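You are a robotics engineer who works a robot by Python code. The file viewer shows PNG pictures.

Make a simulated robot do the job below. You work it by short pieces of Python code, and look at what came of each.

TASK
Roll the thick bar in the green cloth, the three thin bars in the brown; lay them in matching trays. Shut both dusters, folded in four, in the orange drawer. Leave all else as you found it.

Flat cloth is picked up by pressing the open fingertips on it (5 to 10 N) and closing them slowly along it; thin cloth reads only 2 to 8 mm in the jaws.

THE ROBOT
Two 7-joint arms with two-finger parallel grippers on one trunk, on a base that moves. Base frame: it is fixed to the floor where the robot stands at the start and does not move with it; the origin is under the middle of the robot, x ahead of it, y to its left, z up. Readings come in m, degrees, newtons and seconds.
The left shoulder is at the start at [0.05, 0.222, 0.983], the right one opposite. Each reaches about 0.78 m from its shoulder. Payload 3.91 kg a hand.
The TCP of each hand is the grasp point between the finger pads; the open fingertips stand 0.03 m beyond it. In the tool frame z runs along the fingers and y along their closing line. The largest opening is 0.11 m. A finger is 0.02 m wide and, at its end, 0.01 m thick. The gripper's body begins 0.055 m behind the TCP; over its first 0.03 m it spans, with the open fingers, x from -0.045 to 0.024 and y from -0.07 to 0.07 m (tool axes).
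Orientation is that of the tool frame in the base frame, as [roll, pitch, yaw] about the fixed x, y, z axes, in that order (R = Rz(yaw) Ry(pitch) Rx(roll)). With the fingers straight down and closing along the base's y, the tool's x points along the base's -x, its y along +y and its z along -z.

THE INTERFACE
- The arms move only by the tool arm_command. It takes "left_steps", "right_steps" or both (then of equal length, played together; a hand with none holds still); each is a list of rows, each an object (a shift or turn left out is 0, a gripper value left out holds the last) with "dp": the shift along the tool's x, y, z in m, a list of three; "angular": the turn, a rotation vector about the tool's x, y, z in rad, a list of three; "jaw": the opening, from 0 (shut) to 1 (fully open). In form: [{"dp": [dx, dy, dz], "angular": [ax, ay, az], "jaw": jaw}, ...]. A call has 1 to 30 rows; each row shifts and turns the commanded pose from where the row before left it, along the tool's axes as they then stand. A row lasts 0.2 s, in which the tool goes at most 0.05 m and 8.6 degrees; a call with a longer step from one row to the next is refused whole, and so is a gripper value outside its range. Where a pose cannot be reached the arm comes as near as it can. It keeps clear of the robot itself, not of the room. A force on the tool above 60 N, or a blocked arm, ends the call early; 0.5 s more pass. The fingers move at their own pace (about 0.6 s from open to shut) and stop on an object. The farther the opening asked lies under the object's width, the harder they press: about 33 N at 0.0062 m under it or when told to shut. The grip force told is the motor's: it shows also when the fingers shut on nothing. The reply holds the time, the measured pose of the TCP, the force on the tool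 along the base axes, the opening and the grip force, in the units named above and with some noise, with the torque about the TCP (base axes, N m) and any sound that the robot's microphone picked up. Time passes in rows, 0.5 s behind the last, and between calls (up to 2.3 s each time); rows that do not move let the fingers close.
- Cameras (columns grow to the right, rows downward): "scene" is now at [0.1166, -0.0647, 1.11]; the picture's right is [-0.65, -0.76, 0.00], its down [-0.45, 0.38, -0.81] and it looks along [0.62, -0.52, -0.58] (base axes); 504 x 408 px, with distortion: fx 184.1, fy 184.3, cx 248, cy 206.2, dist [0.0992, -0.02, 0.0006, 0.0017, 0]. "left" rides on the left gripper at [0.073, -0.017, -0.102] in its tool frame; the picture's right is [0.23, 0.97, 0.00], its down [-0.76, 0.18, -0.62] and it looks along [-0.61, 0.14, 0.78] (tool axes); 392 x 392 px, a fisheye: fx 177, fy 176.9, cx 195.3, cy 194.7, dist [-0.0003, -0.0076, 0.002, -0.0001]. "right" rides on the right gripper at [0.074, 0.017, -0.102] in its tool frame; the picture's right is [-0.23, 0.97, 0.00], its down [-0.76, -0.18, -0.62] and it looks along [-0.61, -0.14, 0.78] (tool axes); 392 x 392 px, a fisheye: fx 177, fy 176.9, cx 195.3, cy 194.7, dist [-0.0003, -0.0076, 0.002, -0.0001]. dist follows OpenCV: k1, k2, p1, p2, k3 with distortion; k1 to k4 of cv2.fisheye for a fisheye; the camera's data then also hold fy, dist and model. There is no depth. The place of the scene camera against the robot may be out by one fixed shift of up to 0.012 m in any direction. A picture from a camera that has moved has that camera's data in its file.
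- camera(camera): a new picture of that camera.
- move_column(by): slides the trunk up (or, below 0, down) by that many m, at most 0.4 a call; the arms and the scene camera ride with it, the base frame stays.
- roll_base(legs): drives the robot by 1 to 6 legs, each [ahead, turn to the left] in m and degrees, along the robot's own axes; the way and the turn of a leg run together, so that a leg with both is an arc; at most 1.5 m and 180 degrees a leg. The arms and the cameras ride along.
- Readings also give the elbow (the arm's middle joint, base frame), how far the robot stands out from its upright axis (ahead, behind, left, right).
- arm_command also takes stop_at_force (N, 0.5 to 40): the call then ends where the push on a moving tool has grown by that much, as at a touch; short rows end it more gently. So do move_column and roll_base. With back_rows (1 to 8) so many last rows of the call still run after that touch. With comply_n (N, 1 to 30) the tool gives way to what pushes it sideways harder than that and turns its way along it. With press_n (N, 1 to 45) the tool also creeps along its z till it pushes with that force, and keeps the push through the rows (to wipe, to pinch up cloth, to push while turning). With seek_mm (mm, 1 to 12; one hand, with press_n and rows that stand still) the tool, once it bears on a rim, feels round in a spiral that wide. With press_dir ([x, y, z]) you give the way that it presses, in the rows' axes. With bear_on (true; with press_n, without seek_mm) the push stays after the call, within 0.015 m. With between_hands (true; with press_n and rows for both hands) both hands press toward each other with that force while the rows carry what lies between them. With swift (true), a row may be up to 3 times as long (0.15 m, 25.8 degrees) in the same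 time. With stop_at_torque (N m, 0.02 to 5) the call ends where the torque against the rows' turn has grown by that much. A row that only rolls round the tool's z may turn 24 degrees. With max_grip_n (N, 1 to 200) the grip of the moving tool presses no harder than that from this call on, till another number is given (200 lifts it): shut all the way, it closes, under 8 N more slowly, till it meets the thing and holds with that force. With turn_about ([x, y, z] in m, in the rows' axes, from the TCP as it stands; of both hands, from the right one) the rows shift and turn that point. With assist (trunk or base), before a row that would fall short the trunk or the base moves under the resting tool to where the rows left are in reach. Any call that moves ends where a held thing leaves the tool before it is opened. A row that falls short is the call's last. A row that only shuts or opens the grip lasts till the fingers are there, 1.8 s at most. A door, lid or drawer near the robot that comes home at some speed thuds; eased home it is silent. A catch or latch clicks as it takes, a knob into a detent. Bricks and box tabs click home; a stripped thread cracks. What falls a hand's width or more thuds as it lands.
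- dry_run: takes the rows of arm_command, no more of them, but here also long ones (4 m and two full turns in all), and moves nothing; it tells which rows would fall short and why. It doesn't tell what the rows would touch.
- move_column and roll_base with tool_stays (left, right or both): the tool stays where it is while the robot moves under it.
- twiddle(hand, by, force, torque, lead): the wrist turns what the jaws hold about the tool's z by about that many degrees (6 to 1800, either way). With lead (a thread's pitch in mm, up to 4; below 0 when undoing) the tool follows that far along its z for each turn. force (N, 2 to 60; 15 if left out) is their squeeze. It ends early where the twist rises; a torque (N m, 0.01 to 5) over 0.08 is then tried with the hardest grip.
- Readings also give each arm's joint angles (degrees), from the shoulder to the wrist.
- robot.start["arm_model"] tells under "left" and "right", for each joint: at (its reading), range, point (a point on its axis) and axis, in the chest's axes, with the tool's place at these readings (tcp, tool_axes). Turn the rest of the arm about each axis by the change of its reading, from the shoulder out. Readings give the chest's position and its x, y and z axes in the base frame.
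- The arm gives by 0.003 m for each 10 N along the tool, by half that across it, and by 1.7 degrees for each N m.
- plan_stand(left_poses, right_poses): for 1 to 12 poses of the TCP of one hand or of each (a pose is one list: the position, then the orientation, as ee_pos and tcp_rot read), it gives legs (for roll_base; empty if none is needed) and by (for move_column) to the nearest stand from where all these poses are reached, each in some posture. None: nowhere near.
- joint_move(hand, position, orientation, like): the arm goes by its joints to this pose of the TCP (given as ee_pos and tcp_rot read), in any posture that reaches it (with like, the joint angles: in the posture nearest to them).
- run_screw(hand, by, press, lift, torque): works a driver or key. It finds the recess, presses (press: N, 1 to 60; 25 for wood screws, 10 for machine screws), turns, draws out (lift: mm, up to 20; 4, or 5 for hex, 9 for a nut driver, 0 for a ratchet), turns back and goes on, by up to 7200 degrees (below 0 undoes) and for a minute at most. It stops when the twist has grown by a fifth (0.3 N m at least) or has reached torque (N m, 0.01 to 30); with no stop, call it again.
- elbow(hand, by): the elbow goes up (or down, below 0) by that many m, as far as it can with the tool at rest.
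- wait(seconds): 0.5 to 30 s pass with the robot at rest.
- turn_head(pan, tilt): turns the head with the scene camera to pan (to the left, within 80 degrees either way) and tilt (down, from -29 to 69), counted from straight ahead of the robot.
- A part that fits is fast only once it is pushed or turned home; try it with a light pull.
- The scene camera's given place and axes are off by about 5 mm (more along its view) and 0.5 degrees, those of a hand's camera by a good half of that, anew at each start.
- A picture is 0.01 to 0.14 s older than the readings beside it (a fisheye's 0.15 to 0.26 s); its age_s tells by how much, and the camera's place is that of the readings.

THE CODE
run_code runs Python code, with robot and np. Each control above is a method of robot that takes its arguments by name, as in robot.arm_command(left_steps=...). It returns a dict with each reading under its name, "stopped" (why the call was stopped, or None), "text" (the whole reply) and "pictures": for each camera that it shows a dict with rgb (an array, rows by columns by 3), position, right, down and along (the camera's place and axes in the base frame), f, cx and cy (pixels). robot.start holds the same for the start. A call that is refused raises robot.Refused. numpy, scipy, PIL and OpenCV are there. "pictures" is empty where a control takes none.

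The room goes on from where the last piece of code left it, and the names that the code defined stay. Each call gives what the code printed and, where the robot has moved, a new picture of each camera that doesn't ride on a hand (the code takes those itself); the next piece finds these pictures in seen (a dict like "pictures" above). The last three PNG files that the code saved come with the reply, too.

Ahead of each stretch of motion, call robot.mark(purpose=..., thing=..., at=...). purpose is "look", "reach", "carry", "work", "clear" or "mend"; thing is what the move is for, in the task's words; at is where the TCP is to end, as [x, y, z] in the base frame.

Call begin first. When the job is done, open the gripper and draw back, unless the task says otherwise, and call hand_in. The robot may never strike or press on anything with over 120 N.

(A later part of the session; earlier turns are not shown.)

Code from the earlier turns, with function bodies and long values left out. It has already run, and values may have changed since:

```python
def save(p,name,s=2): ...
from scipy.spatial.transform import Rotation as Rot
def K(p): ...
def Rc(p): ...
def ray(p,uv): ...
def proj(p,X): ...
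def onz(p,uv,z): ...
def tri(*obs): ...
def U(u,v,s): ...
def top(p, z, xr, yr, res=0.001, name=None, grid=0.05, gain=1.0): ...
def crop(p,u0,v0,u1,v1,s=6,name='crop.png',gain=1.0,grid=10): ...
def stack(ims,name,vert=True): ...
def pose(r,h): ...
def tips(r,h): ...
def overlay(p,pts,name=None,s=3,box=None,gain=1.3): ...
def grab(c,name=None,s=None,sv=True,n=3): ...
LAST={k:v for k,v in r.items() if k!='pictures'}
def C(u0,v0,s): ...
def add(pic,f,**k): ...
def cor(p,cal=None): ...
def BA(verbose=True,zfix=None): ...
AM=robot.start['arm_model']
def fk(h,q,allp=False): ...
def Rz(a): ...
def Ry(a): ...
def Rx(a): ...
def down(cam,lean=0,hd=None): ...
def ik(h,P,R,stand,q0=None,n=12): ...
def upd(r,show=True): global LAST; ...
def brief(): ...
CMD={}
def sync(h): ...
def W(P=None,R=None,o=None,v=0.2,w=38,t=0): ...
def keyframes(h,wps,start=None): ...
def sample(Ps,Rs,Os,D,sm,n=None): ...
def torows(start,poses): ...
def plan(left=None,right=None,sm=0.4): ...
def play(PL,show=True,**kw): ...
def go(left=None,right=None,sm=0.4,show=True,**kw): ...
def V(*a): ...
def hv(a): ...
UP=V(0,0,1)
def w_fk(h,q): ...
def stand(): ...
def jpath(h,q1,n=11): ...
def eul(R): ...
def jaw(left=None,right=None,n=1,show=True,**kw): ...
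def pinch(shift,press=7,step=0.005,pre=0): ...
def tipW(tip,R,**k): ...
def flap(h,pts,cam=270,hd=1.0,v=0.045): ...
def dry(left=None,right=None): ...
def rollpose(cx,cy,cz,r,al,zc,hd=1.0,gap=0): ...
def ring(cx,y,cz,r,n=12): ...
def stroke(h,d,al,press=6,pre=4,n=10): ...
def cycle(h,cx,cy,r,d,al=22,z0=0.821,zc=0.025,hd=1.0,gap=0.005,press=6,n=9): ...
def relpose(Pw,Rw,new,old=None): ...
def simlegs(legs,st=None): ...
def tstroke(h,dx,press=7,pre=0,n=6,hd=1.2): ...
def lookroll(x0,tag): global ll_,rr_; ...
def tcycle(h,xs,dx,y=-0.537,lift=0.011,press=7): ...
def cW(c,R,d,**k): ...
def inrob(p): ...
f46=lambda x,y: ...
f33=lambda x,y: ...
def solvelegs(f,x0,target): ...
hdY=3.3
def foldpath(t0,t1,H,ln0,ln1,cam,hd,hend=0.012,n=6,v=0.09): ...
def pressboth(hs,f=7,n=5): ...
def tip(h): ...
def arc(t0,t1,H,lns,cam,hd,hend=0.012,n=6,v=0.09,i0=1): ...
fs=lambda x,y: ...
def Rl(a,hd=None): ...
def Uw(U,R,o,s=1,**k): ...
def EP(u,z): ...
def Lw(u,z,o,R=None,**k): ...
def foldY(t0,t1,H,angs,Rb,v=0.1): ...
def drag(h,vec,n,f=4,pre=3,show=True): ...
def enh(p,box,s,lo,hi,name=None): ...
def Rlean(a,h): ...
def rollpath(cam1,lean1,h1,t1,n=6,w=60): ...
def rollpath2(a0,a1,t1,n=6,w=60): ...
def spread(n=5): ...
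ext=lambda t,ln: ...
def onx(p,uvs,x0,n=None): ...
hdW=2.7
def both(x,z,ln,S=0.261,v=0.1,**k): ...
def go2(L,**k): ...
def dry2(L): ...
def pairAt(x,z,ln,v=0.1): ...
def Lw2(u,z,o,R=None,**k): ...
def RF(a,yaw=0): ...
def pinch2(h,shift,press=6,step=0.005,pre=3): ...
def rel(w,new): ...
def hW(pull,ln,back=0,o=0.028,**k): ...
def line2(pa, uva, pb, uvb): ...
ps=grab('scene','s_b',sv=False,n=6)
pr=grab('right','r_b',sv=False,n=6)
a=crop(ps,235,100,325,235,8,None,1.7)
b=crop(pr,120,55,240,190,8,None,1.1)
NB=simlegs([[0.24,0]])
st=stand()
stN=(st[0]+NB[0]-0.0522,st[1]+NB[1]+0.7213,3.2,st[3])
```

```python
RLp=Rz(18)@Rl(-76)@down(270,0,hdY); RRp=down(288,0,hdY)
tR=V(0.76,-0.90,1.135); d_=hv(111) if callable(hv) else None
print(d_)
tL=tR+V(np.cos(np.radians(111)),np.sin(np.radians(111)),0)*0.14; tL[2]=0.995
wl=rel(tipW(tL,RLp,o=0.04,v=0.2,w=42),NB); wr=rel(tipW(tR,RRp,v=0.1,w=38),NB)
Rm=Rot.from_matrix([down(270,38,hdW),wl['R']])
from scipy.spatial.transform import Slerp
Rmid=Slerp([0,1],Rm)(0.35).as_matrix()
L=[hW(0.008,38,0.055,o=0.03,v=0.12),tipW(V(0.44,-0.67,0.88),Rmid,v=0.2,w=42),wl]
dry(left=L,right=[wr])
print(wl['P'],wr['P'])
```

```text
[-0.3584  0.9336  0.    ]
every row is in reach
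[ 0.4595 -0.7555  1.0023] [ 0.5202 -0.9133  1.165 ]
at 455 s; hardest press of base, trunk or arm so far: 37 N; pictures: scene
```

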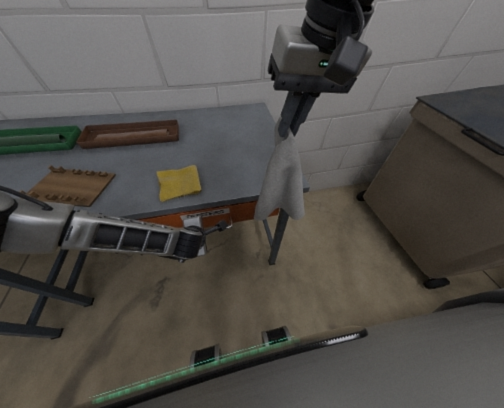

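```python
robot.mark(purpose='mend',thing='white duster',at=(tL-RLp[:,2]*0.03).tolist())
jaw(left=0.029,show=False,max_grip_n=200)
go(left=L,right=[wr],sm=0.3)
pl=grab('left','l_c')
```

```text
t 460.0 stopped: None base [0.0522, -0.7213, 3.2] chest 1.1827
  left [0.4644, -0.7545, 0.9987] [176.4, -76.0, -65.4] F [-2.6, 0.1, -1.2] open 0.0398 grip 0.1 q [66, 39, -90, 115, -142, 10, 30] elb [0.302, -0.313, 1.082]
  right [0.5212, -0.913, 1.1647] [-179.8, 0.3, -68.5] F [1.4, 1.1, 0.9] open 0.0026 grip 11.6 q [112, 44, -88, 90, 106, -106, -59] elb [0.338, -1.119, 1.268]
  >> left joints allow a turn about the tool's z of: [220.0, -210.0]
  >> right joints allow a turn about the tool's z of: [250.0, -110.0]
  >> hardest press of base, trunk or arm so far: 37 N
  >> stops so far: 2, the hardest at 67 N
at 461 s; hardest press of base, trunk or arm so far: 37 N; pictures: scene, l_c.png
```

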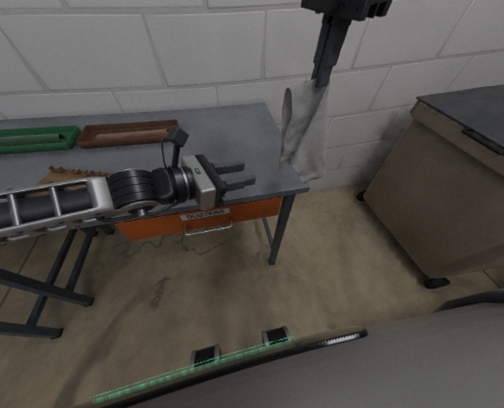

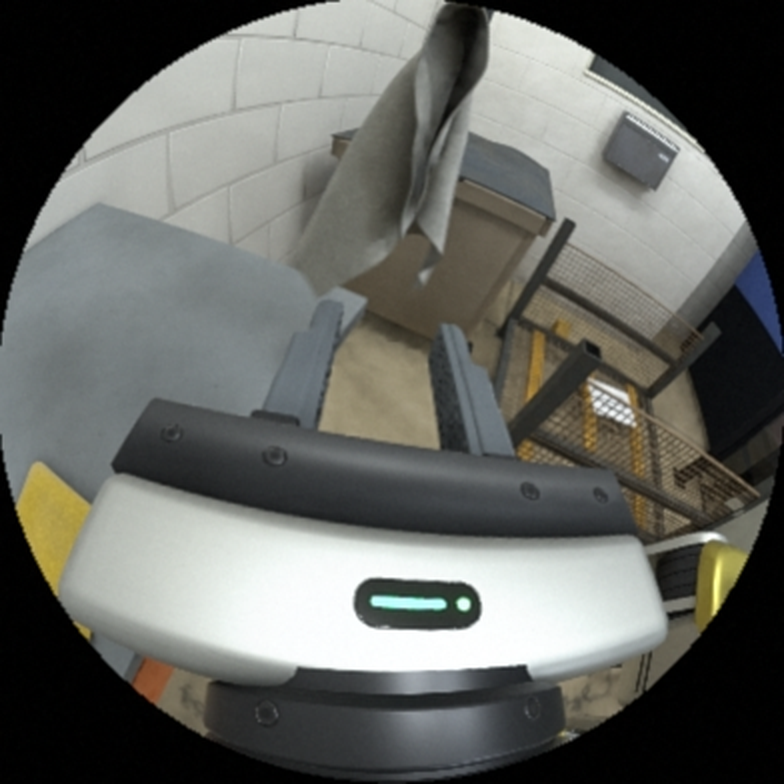

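```python
ps=grab('scene','s_c',sv=False,n=3); pr=grab('right','r_c',sv=False,n=3)
a=crop(ps,265,50,350,195,7,None,1.7); b=crop(pr,140,80,260,225,7,None,1.1)
stack([a,b],'c.png',False)
print(CMD['right'][2],LAST['right_opening'],LAST['right_gripper_force'])
```

```text
0.0 0.0026 11.6
at 462 s; hardest press of base, trunk or arm so far: 37 N; pictures: c.png
```

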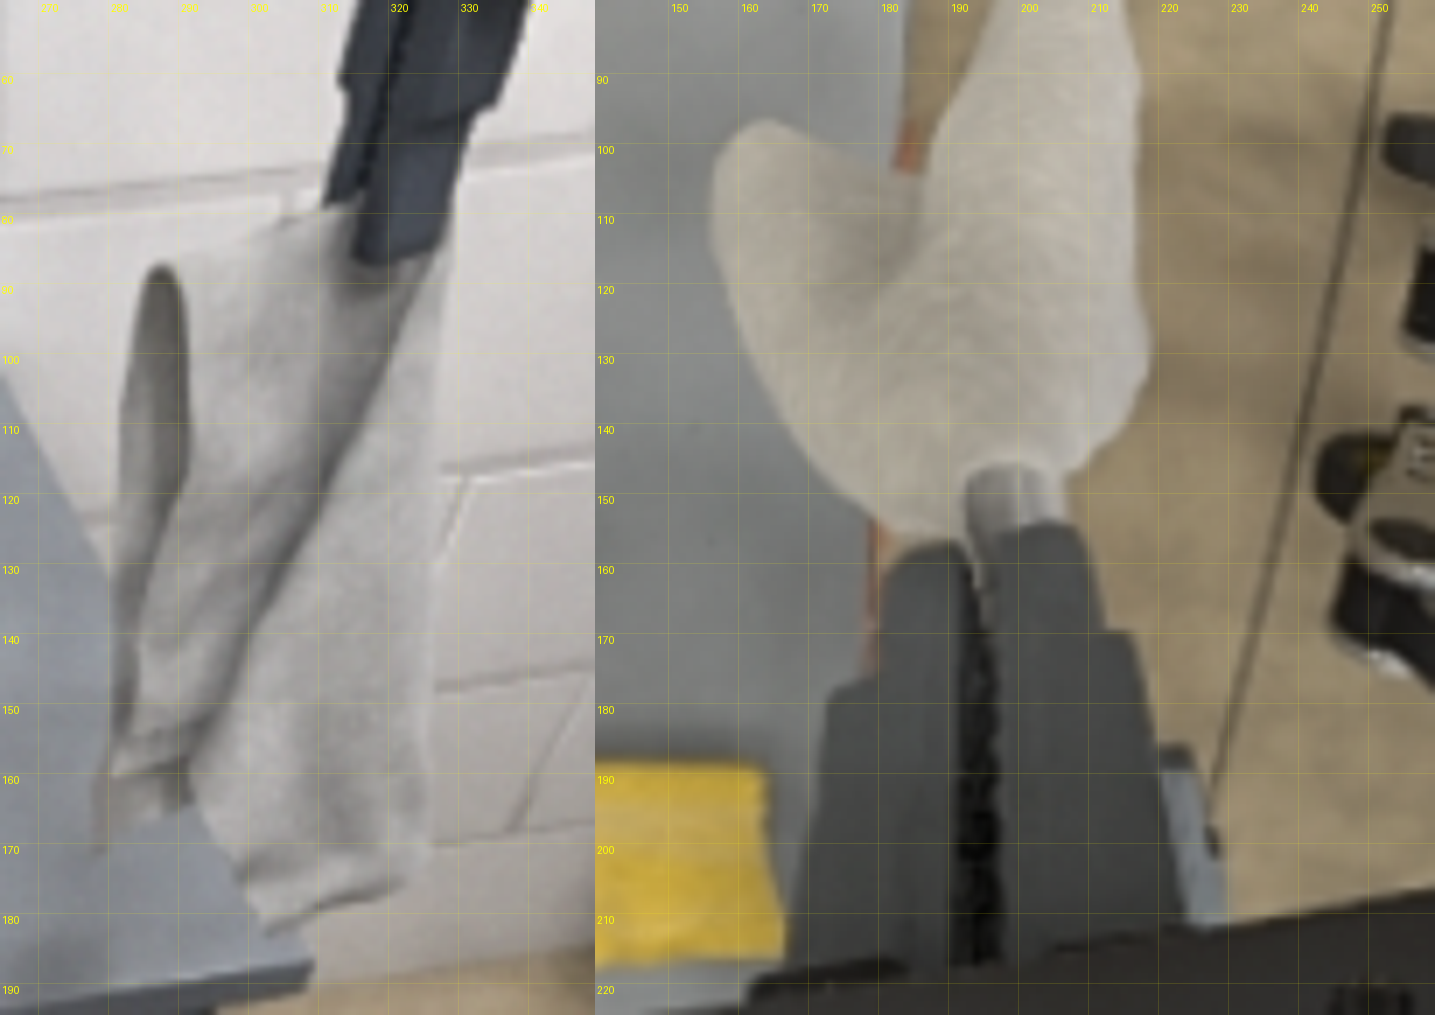

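```python
upd(robot.arm_command(right_steps=[{'jaw':0}],max_grip_n=200),False); print(LAST['right_opening'],LAST['right_gripper_force'])
robot.mark(purpose='mend',thing='white duster',at=(tR+UP*0.03).tolist())
upd(robot.roll_base(legs=[[0.24,0]])); sync('left'); sync('right'); CMD['right'][2]=0; CMD['left'][2]=0.04
pl=grab('left','l_d',sv=False); ps=grab('scene','s_d',sv=False,n=3)
a=crop(ps,265,50,350,195,7,None,1.7); b=crop(pl,130,0,270,170,6,None,1.5)
stack([a,b],'c.png',False)
```

```text
0.0026 12.0
t 464.8 stopped: None base [0.2875, -0.7058, 3.2] chest 1.1827
  left [0.7021, -0.7424, 0.9983] [176.5, -75.9, -65.7] F [-1.1, 0.1, -3.4] open 0.0398 grip 0.0 q [66, 39, -90, 115, -142, 10, 30] elb [0.54, -0.3, 1.082]
  right [0.7584, -0.9009, 1.1644] [-179.8, 0.3, -68.7] F [-0.1, 1.9, 1.3] open 0.0026 grip 11.8 q [112, 44, -88, 90, 106, -106, -59] elb [0.574, -1.107, 1.268]
  >> hardest press of base, trunk or arm so far: 37 N
  >> stops so far: 2, the hardest at 67 N
at 467 s; hardest press of base, trunk or arm so far: 37 N; pictures: scene, c.png
```

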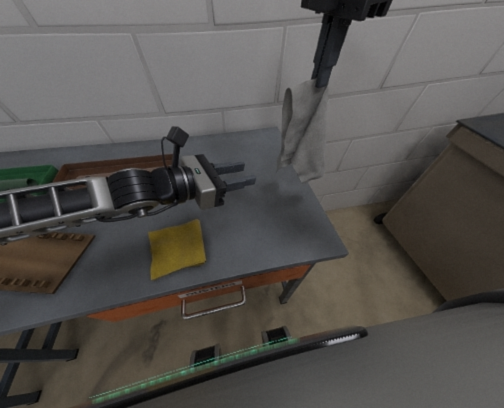

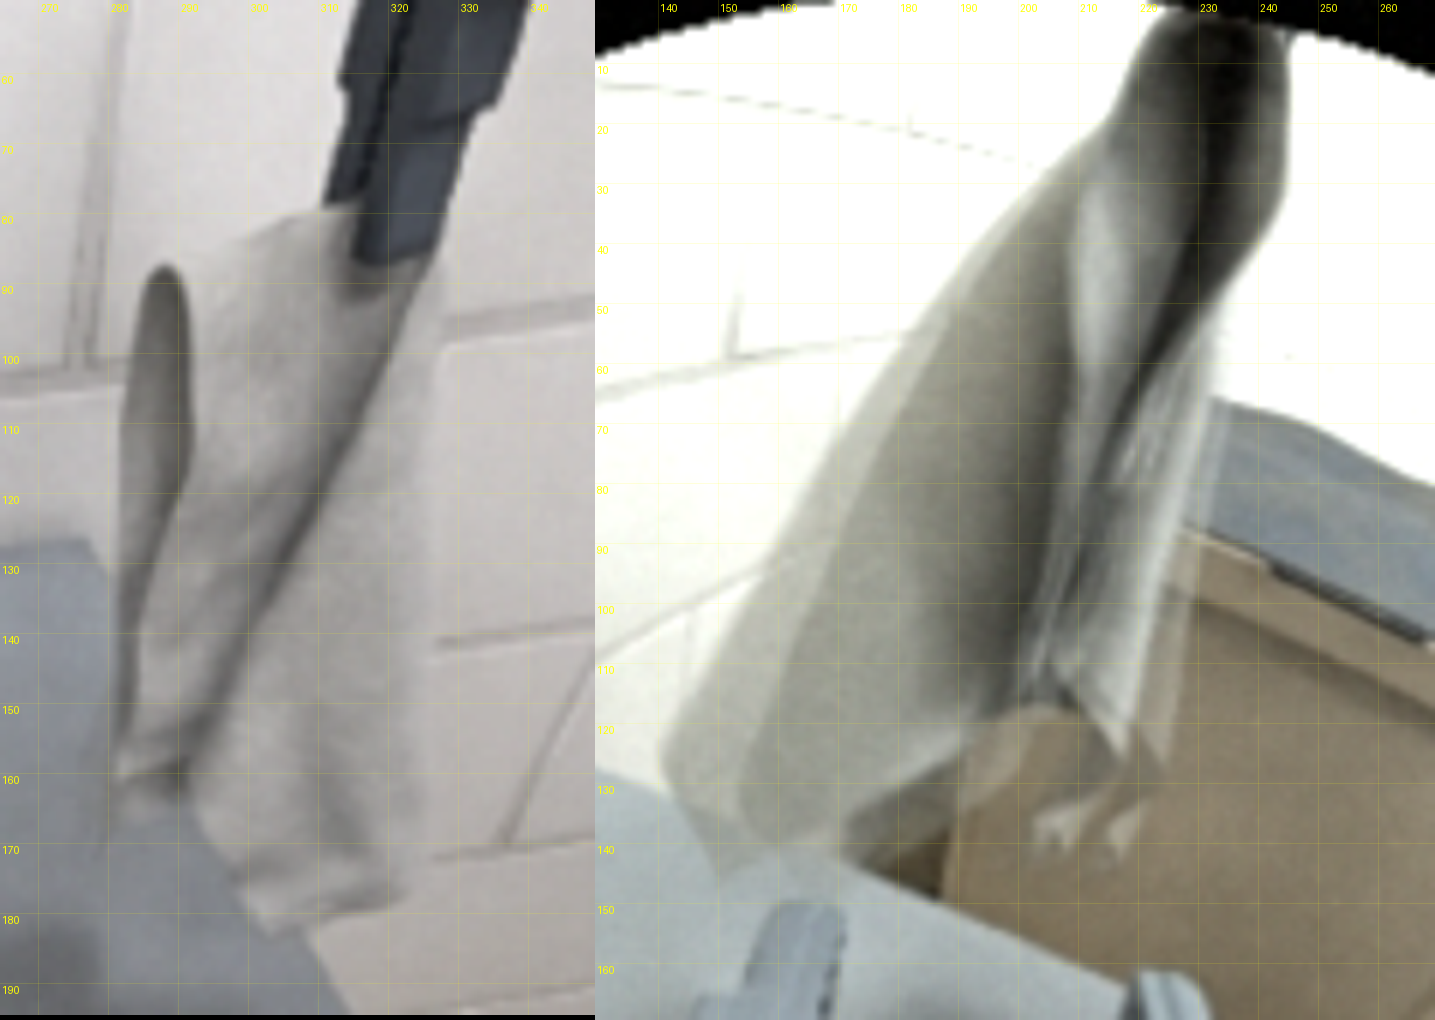

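```python
pl=grab('left','l_d',sv=False,n=4); ps=grab('scene','s_d',sv=False,n=4)
a=crop(ps,265,70,340,195,8,None,1.7); b=crop(pl,130,0,270,170,6,None,1.35)
stack([a,b],'c.png',False)
print(ps['position'],pl['position'])
```

```text
[ 0.4141 -0.7191  1.2834] [ 0.6914 -0.6605  1.095 ]
at 468 s; hardest press of base, trunk or arm so far: 37 N; pictures: c.png
```

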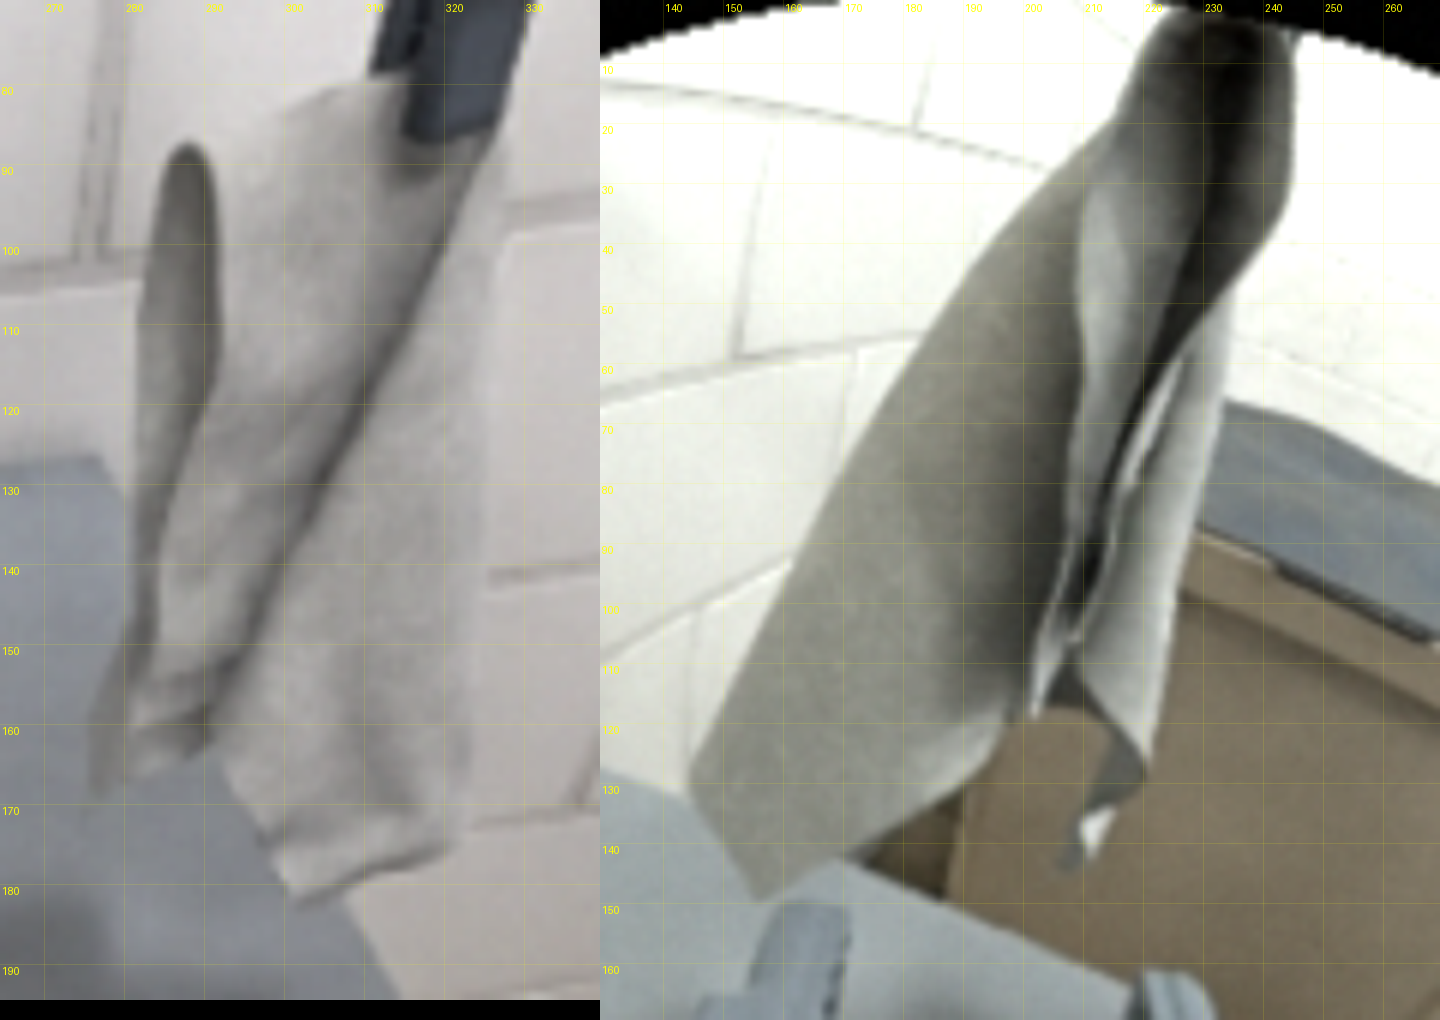

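```python
pr=grab('right','r_d',sv=False,n=3)
for nm,a,b in (('C3',(156,150),(276.5,169)),('C4',(206.5,145),(301.5,183)),('C1a',(202,119),(281,160)),('C1b',(202,119),(285,166)),('C2',(208,106),(281,160)),('C2b',(208,106),(283,154)),('k',(221,128),(299,174)),('k2',(211,142),(321,176)),('k3',(221,128),(321,176)),('k4',(210,112),(291,163)),('top',(236,3),(288,87))):
    X,r=tri((pl,a),(ps,b)); print(nm,np.round(X,4),r,np.round(np.linalg.norm(X-tip('right')),3),np.round(proj(pr,X)[0]))
a=enh(ps,(265,135,335,195),12,60,150); b=enh(pl,(185,90,240,150),12,30,200)
stack([a,b],'c.png',False)
crop(pr,130,40,260,180,7,'d.png',1.0)
```

```text
C3 [ 0.8076 -0.8611  0.9163] [array([-0.9, -6.8]), array([-1.5,  3.8])] 0.227 [169. 128.]
C4 [ 0.739  -0.9128  0.9245] [array([-0.5, -3.8]), array([-1. ,  2.4])] 0.211 [207. 109.]
C1a [ 0.7436 -0.847   1.0034] [array([-1.2, -6.2]), array([-0.8,  3.3])] 0.142 [200. 157.]
C1b [ 0.7445 -0.8604  0.9908] [array([-0.3, -1.3]), array([-0.2,  0.8])] 0.15 [201. 147.]
C2 [ 0.7378 -0.8452  1.0167] [array([-0.1, -0.6]), array([-0.1,  0.3])] 0.132 [204. 162.]
C2b [ 0.742 -0.849  1.021] [array([-1.3, -6.1]), array([-0.6,  3.4])] 0.126 [202. 161.]
k [ 0.7227 -0.8898  0.977 ] [array([-0.5, -3. ]), array([-0.6,  1.9])] 0.162 [216. 130.]
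k2 [ 0.7468 -0.9642  0.9161] [array([ -0.5, -10.6]), array([-3.9,  7.3])] 0.228 [207.  83.]
k3 [ 0.7331 -0.9565  0.9454] [array([-0.7, -4.5]), array([-1.3,  3.3])] 0.199 [215.  89.]
k4 [ 0.7405 -0.8719  1.0001] [array([-0.4, -2. ]), array([-0.3,  1.2])] 0.139 [204. 143.]
top [ 0.7484 -0.8428  1.1459] [array([-2.8, -8.4]), array([1.5, 6.6])] 0.06 [198. 224.]
at 468 s; hardest press of base, trunk or arm so far: 37 N; pictures: c.png, d.png
```

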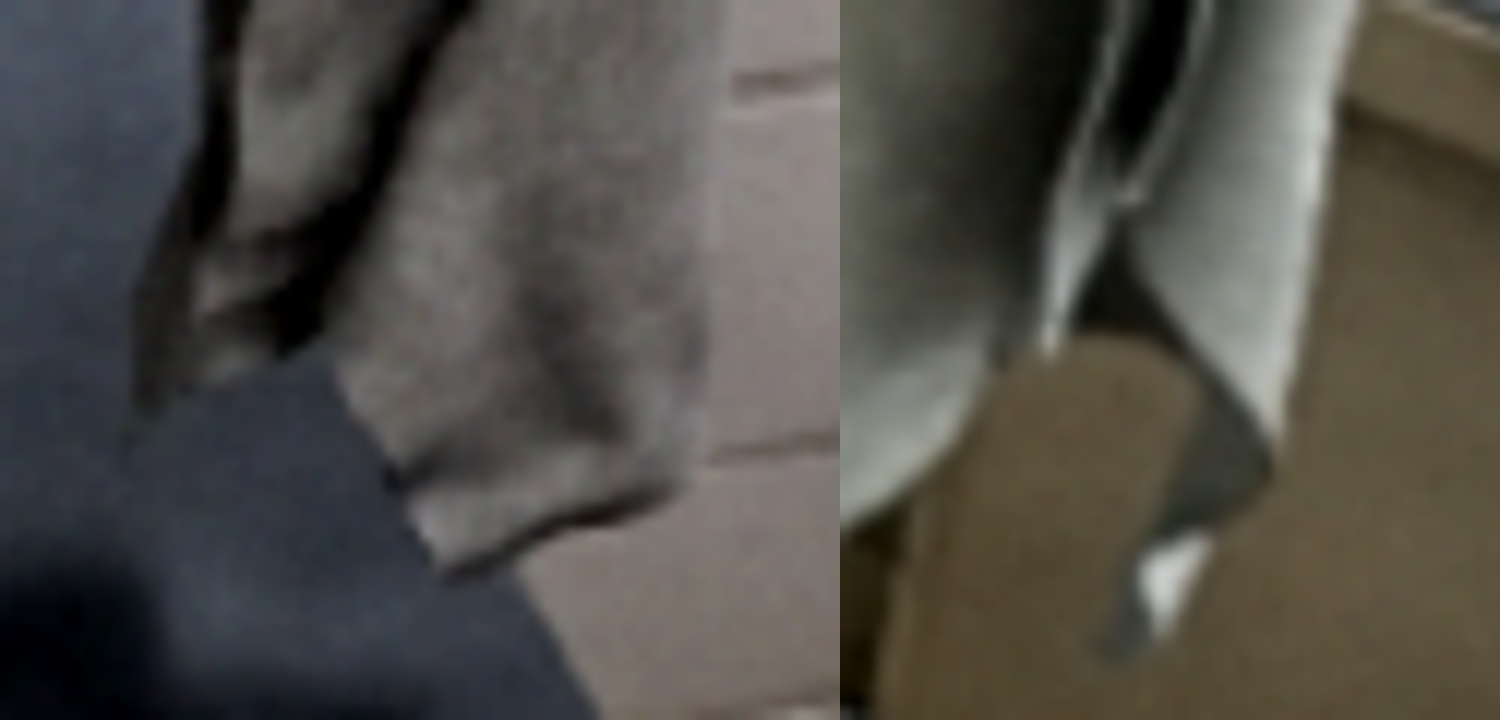

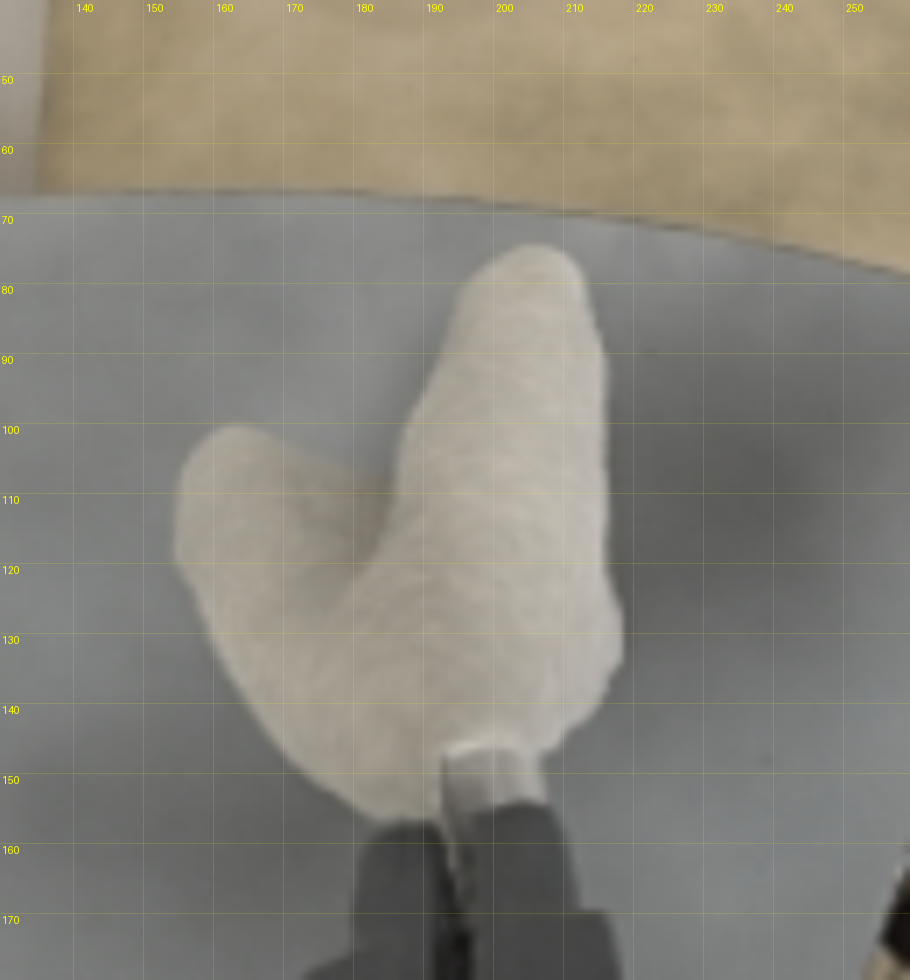

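```python
psc=cor(ps)
for nm,a,b in (('C3',(156,150),(276.5,169)),('C4',(206.5,145),(301.5,183)),('C4b',(211,142),(301.5,183)),('C1a',(202,119),(281,160)),('C2',(208,106),(281,160)),('C2b',(208,106),(283,154)),('k',(221,128),(299,174)),('k2',(210,134),(299,176)),('top',(236,3),(288,87))):
    X,r=tri((pl,a),(psc,b)); print(nm,np.round(X,4),r,np.round(np.linalg.norm(X-tip('right')),3),np.round(proj(pr,X)[0]))
R=CMD['left'][1]; tl=tip('left')
print(proj(ps,[tl+R[:,1]*0.025,tl-R[:,1]*0.025,tip('right')]),proj(psc,[tl+R[:,1]*0.025,tl-R[:,1]*0.025,tip('right')]))
crop(ps,200,150,270,205,12,'c.png',1.7)
```

```text
C3 [ 0.8095 -0.8686  0.899 ] [array([-0.2, -1.5]), array([-0.3,  0.8])] 0.243 [170. 123.]
C4 [ 0.7363 -0.9198  0.9109] [array([0.2, 1. ]), array([ 0.3, -0.6])] 0.225 [209. 105.]
C4b [ 0.7289 -0.9154  0.9219] [array([0.4, 2.2]), array([ 0.5, -1.4])] 0.215 [212. 109.]
C1a [ 0.7407 -0.8513  0.9931] [array([0.2, 0.7]), array([ 0.1, -0.4])] 0.151 [202. 152.]
C2 [ 0.7339 -0.8482  1.0079] [array([1.8, 6.5]), array([ 0.5, -3.6])] 0.139 [206. 158.]
C2b [ 0.7386 -0.8525  1.0118] [array([0.3, 1.1]), array([ 0.1, -0.6])] 0.133 [204. 157.]
k [ 0.7189 -0.8949  0.9663] [array([0.5, 2.6]), array([ 0.5, -1.6])] 0.173 [218. 126.]
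k2 [ 0.7337 -0.9049  0.9432] [array([0.4, 1.8]), array([ 0.4, -1.2])] 0.193 [210. 116.]
top [ 0.744  -0.8418  1.1385] [array([-0.5, -1.6]), array([0.3, 1.2])] 0.061 [201. 220.]
[[255.3057 187.1508]
 [244.1833 173.8503]
 [318.3264  95.3526]] [[254.4411 179.0681]
 [243.3188 165.9932]
 [318.3446  84.1019]]
at 468 s; hardest press of base, trunk or arm so far: 37 N; pictures: c.png
```

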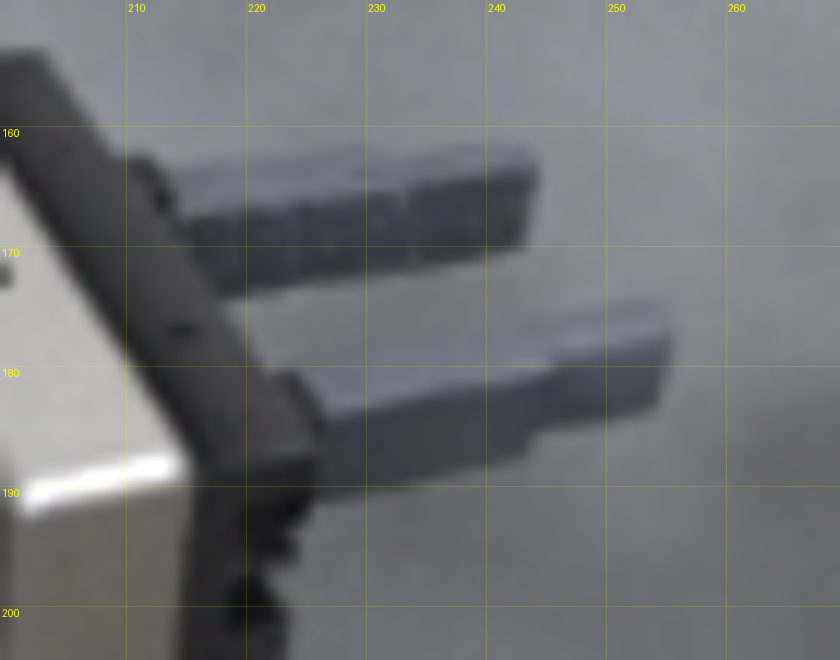

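```python
plc=cor(pl)
for nm,a,b in (('C3',(156,150),(276.5,169)),('C4',(206.5,145),(301.5,183)),('k2',(210,134),(299,176))):
    X,r=tri((plc,a),(psc,b)); print(nm,np.round(X,4),r)
RLc=Rz(12)@Rl(-88)@down(270,0,hdY); tC=V(0.736,-0.937,0.926); dz=RLc[:,2]; print(dz)
L=[tipW(tC-dz*0.125+UP*0.012,RLc,v=0.12),tipW(tC-dz*0.06,RLc,v=0.1)]
dry(left=L+[tipW(tC,RLc)])
print([(q.astype(int).tolist(),e.tolist()) for q,e in ik('left',tC-dz*0.03,RLc,stand(),LAST['left_joint angles'],n=2)])
for yaw in (0,-15,-30):
    R=Rz(yaw)@Rl(78)@down(270,0,hdY)
    print(yaw,[(q.astype(int).tolist(),e.tolist()) for q,e in ik('right',V(0.74,-0.80,0.95)-R[:,2]*0.03,R,stand(),LAST['right_joint angles'],n=2)])
for ln in (0,15,25):
    R=down(270,ln,hdY)
    print(ln,[(q.astype(int).tolist(),e.tolist()) for q,e in ik('left',V(0.74,-0.75,1.22)-R[:,2]*0.03,R,stand(),LAST['left_joint angles'],n=2)])
```

```text
C3 [ 0.8056 -0.8669  0.9012] [array([-0.3, -2.1]), array([-0.5,  1.2])]
C4 [ 0.7336 -0.9181  0.9124] [array([0.1, 0.4]), array([ 0.1, -0.2])]
k2 [ 0.7311 -0.9034  0.9443] [array([0.2, 1.2]), array([ 0.3, -0.7])]
[ 0.2637 -0.964  -0.0349]
every row is in reach
[([60, 4, -100, 74, -120, -16, 3], [0.58, -0.47, 1.03]), ([40, 2, -70, 74, -55, 15, -88], [0.52, -0.48, 0.96])]
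0 [([32, 48, -40, 88, 133, -66, -86], [0.49, -1.13, 1.01])]
-15 [([24, 56, -40, 102, 133, -44, -83], [0.45, -1.16, 1.02]), ([89, 61, -126, 102, -156, -36, -136], [0.53, -1.17, 1.17])]
-30 [([10, 56, -31, 114, 116, -25, -67], [0.41, -1.17, 1.01]), ([30, 66, -57, 114, -29, 15, 85], [0.44, -1.19, 1.07])]
0 [([128, -9, -101, 46, -51, 104, -33], [0.56, -0.54, 1.36])]
15 [([131, -2, -98, 67, -63, 93, -22], [0.55, -0.5, 1.38])]
25 [([132, 1, -96, 78, -72, 89, -14], [0.55, -0.49, 1.38])]
at 468 s; hardest press of base, trunk or arm so far: 37 N; pictures: scene
```

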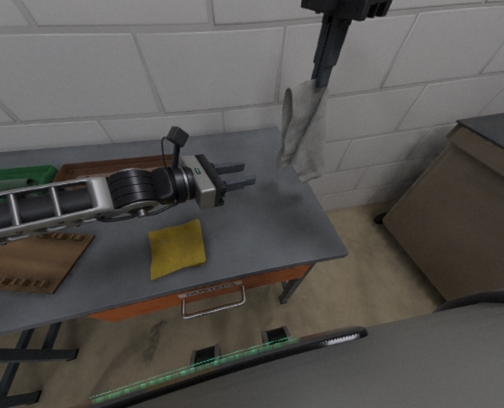

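```python
tC=V(0.734,-0.936,0.927)
robot.mark(purpose='reach',thing='white duster',at=(tC-dz*0.03).tolist())
L=[tipW(tC-dz*0.125+UP*0.012,RLc,v=0.12),tipW(tC-dz*0.06,RLc,v=0.1)]
go(left=L,sm=0.4)
pl=cor(grab('left','l_e',sv=False,n=3)); ps=cor(grab('scene','s_e',sv=False,n=3))
a=crop(ps,245,130,335,215,9,None,1.7); b=crop(pl,140,70,260,190,7,None,1.2)
stack([a,b],'c.png',False)
```

```text
t 470.2 stopped: None base [0.2926, -0.7074, 3.3] chest 1.1822
  left [0.7102, -0.849, 0.9304] [176.3, -88.0, -71.0] F [-4.1, 0.3, -2.1] open 0.0398 grip 0.1 q [54, 17, -92, 87, -137, -11, 12] elb [0.56, -0.405, 1.012]
  right [0.7587, -0.9009, 1.1646] [-179.8, 0.3, -68.7] F [-1.0, 1.8, 1.6] open 0.0026 grip 12.2 q [112, 44, -88, 90, 106, -106, -59] elb [0.575, -1.107, 1.267]
  >> left joints allow a turn about the tool's z of: [200.0, -180.0]
  >> hardest press of base, trunk or arm so far: 37 N
  >> stops so far: 2, the hardest at 67 N
at 470 s; hardest press of base, trunk or arm so far: 37 N; pictures: scene, c.png
```

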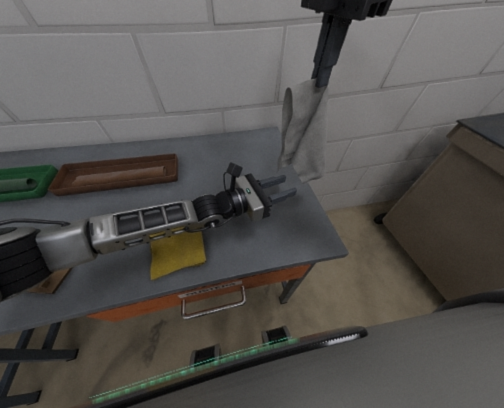

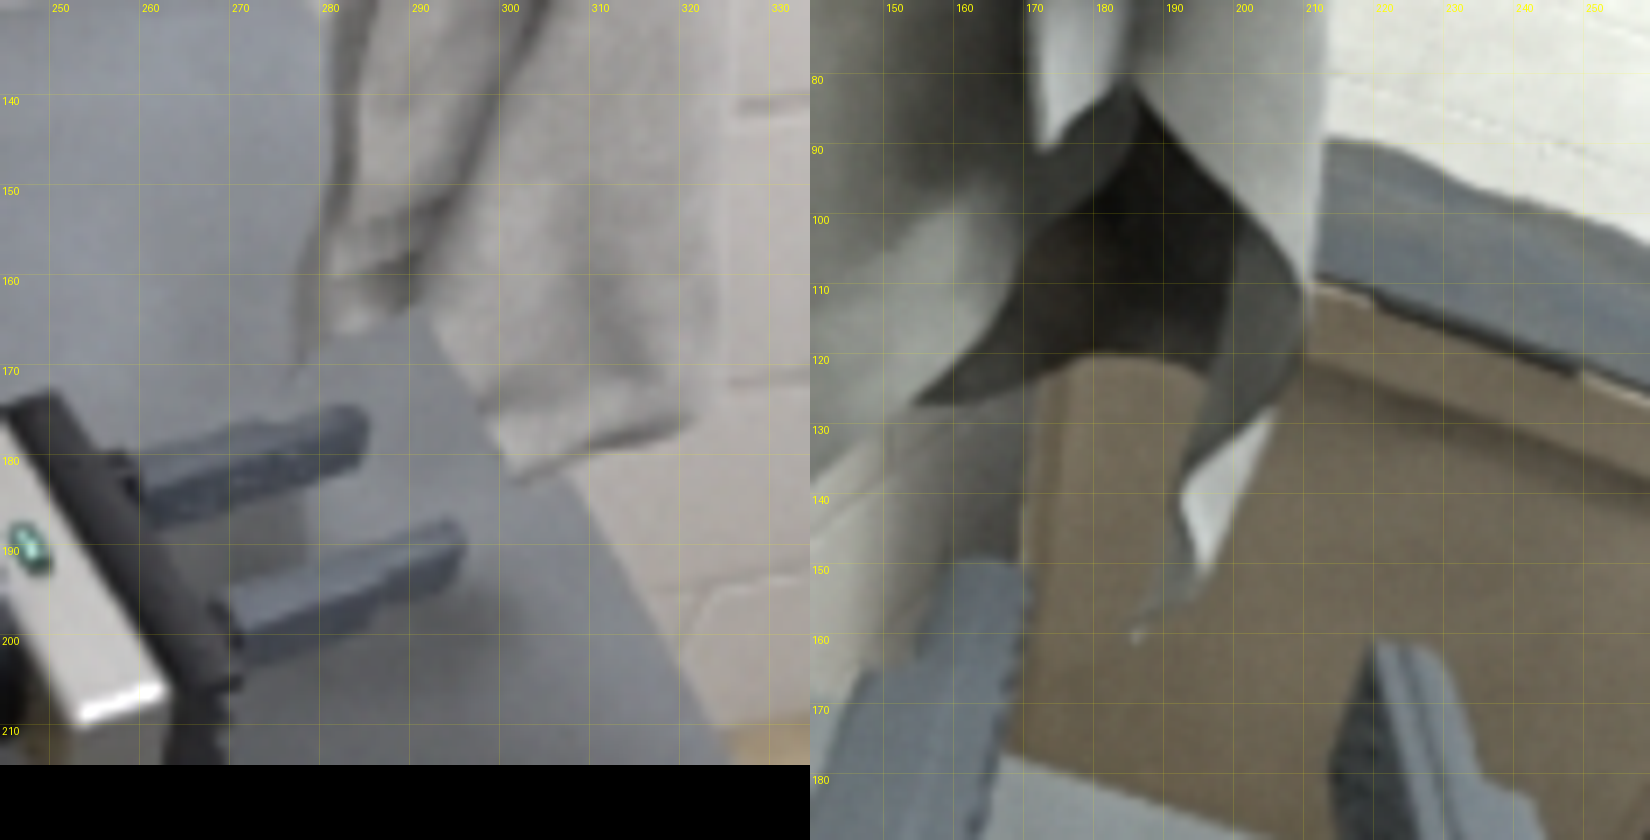

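```python
for nm,o in (('C4',[(pl,(186,161)),(plc,(206.5,145)),(ps,(301.5,183.5))]),('b',[(pl,(196,152)),(plc,(211,142.5)),(ps,(300,180))]),('k2',[(pl,(192.5,140)),(plc,(209.5,136)),(ps,(297.5,175))]),('k',[(pl,(210,113)),(plc,(221,128))])):
    X,r=tri(*o); print(nm,np.round(X,4),r,np.round(RLc.T@(X-tip('left')),4))
```

```text
C4 [ 0.7336 -0.9188  0.9101] [array([ 0.2, -1. ]), array([-0.2,  1.1]), array([ 0.2, -0.3])] [-0.0174 -0.0042  0.0439]
b [ 0.7252 -0.9061  0.9306] [array([-1.5, -1.2]), array([0.7, 0. ]), array([-0.1,  0.5])] [0.0025 0.0007 0.0287]
k2 [ 0.7298 -0.898   0.9455] [array([-1.5, -1.5]), array([0.6, 0.4]), array([-0. ,  0.4])] [ 0.0171 -0.006   0.0216]
k [ 0.7165 -0.8783  0.9781] [array([0.4, 0.1]), array([-0.2, -0.1])] [ 0.049   0.0017 -0.002 ]
at 470 s; hardest press of base, trunk or arm so far: 37 N; pictures: none, as the robot has not moved
```

```python
tC=tip('left')+RLc@V(-0.002,-0.002,0.056)
go(left=[tipW(tC,RLc,v=0.08)],show=False)
jaw(left=0)
pl=cor(grab('left','l_f',sv=False,n=2)); ps=cor(grab('scene','s_f',sv=False,n=2))
a=crop(ps,255,130,345,215,9,None,1.7); b=crop(pl,140,100,260,220,7,None,1.2)
stack([a,b],'c.png',False)
```

```text
t 472.5 stopped: None base [0.2926, -0.7074, 3.3] chest 1.1822
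  left [0.7263, -0.903, 0.9263] [176.6, -88.0, -71.4] F [-3.4, -1.7, -2.0] open 0.0019 grip 33.3 q [56, 5, -94, 75, -135, -13, 13] elb [0.574, -0.462, 1.014]
  right [0.7587, -0.9009, 1.1646] [-179.8, 0.3, -68.7] F [-1.1, 0.8, 2.0] open 0.0026 grip 12.2 q [112, 44, -88, 90, 106, -106, -59] elb [0.575, -1.107, 1.267]
  >> left joints allow a turn about the tool's z of: [200.0, -180.0]
  >> hardest press of base, trunk or arm so far: 37 N
  >> stops so far: 2, the hardest at 67 N
at 473 s; hardest press of base, trunk or arm so far: 37 N; pictures: scene, c.png
```

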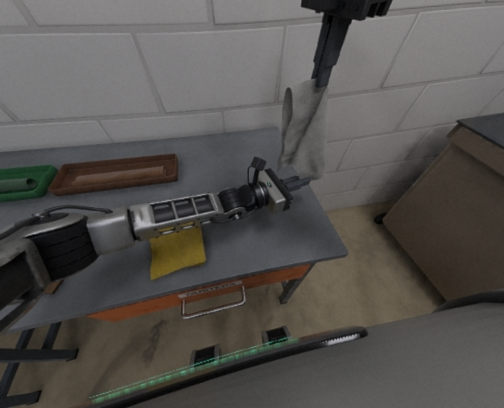

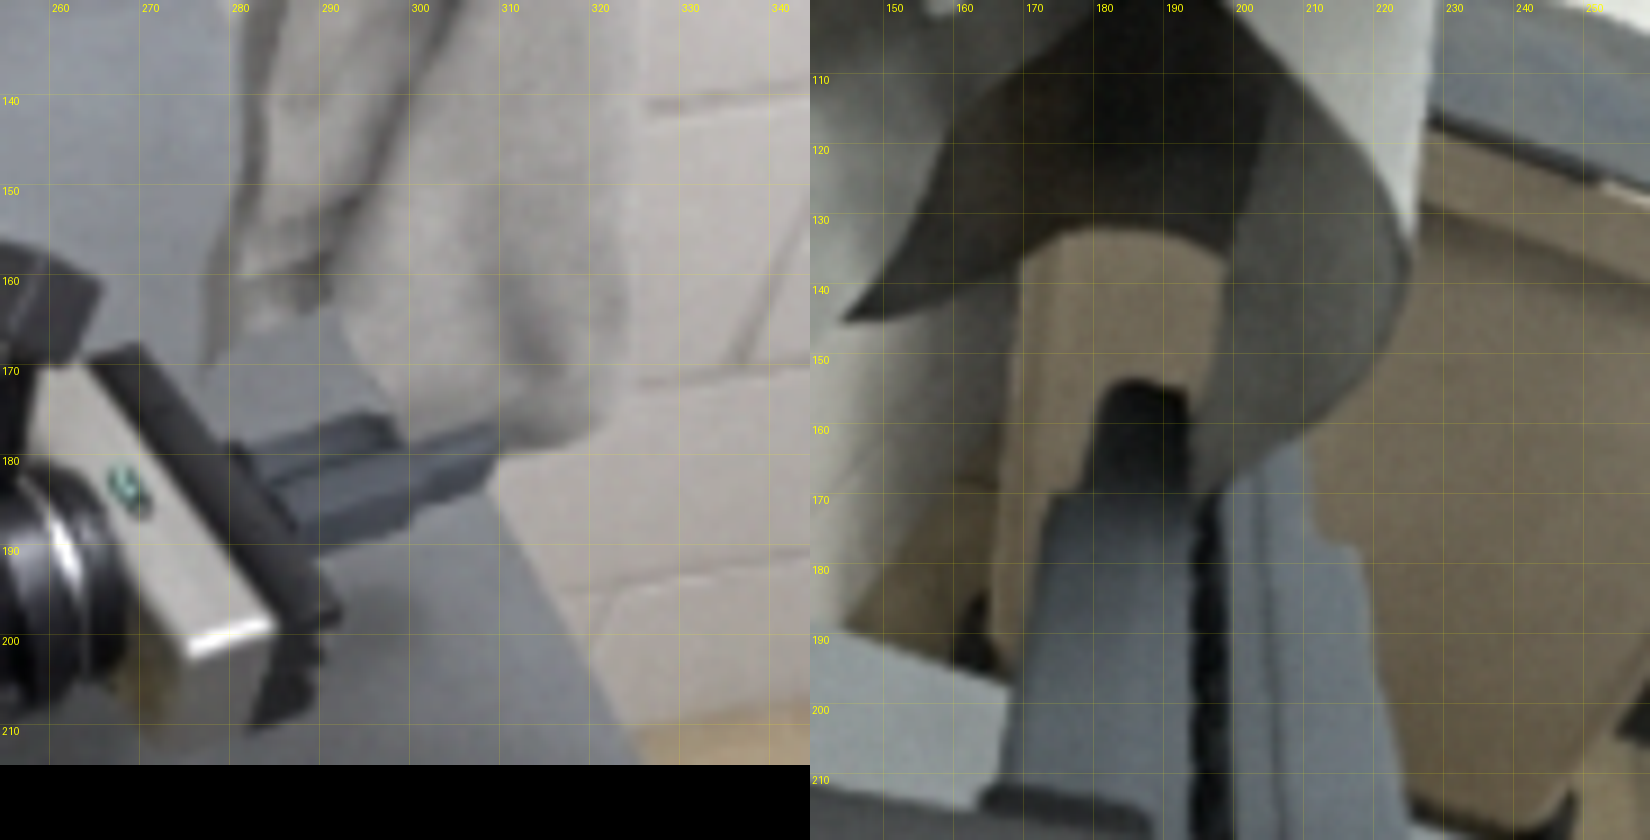

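```python
RL1=Rz(4)@Rl(-40)@down(270,6,hdY); RLh=down(270,15,hdY)
RR1=Rl(22)@down(278,0,hdY); RRc=Rz(-10)@Rl(78)@down(270,0,hdY)
L1=[tipW(V(0.738,-0.84,0.965),Rz(9)@Rl(-70)@down(270,2,hdY),v=0.16),tipW(V(0.745,-0.77,1.07),RL1,v=0.16)]
R1=[tipW(V(0.758,-0.925,1.10),Rl(8)@down(285,0,hdY),v=0.16),tipW(V(0.755,-0.945,1.03),RR1,v=0.16)]
L2=[tipW(V(0.75,-0.745,1.15),Rl(-18)@down(270,11,hdY),v=0.16),tipW(V(0.75,-0.73,1.215),RLh,v=0.16)]
R2=[tipW(V(0.745,-0.975,1.03),Rz(-4)@Rl(48)@down(273,0,hdY),v=0.16),tipW(V(0.73,-0.93,0.965),RRc,v=0.16)]
dry(left=L1+L2,right=R1+R2)
```

```text
every row is in reach
at 473 s; hardest press of base, trunk or arm so far: 37 N; pictures: scene
```

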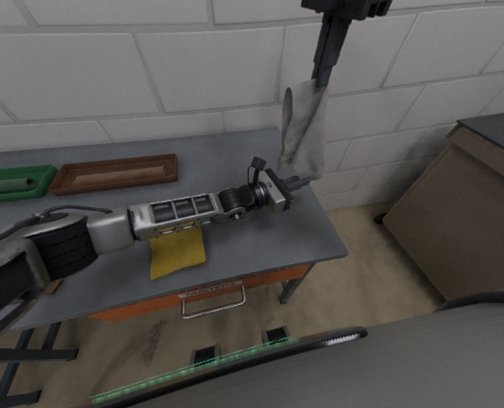

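```python
robot.mark(purpose='mend',thing='white duster',at=L2[-1]['P'].tolist())
R2[0]['o']=0.04
go(left=L1+L2,right=R1+R2,sm=0.4)
```

```text
OFF TARGET left [-0.0021 -0.0158 -0.1204]
OFF TARGET right [ 0.0232 -0.0205  0.0821]
t 475.2 stopped: None base [0.2926, -0.7074, 3.3] chest 1.1824
  left [0.7401, -0.7462, 1.1236] [-172.1, -32.3, -84.4] F [0.6, 0.2, -2.7] open 0.0019 grip 32.5 q [148, -3, -147, 96, -164, -32, 110] elb [0.501, -0.502, 1.425]
  right [0.7498, -0.9796, 1.0533] [-175.8, 36.7, -82.4] F [1.6, 0.4, 1.5] open 0.0223 grip 0.1 q [89, 71, -84, 93, 124, -80, -73] elb [0.482, -1.196, 1.182]
  >> left hand out of reach, approached as far as the arm can: row 11 (row 11: joint 3, 5 at its end (1 is at the shoulder); short by 0.019 m and 5.0 degrees)
  >> left joints allow a turn about the tool's z of: [280.0, -60.0]
  >> right joints allow a turn about the tool's z of: [250.0, -100.0]
  >> hardest press of base, trunk or arm so far: 37 N
  >> stops so far: 2, the hardest at 67 N
at 476 s; hardest press of base, trunk or arm so far: 37 N; pictures: scene
```

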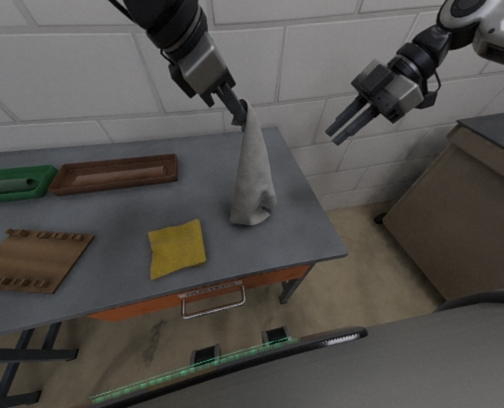

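```python
pr=cor(grab('right','r_g',n=3)); ps=cor(grab('scene','s_g',sv=False,n=3)); pl=cor(grab('left','l_g',n=2))
crop(ps,170,10,370,240,5,'c.png',1.6)
```

```text
at 478 s; hardest press of base, trunk or arm so far: 37 N; pictures: r_g.png, l_g.png, c.png
```

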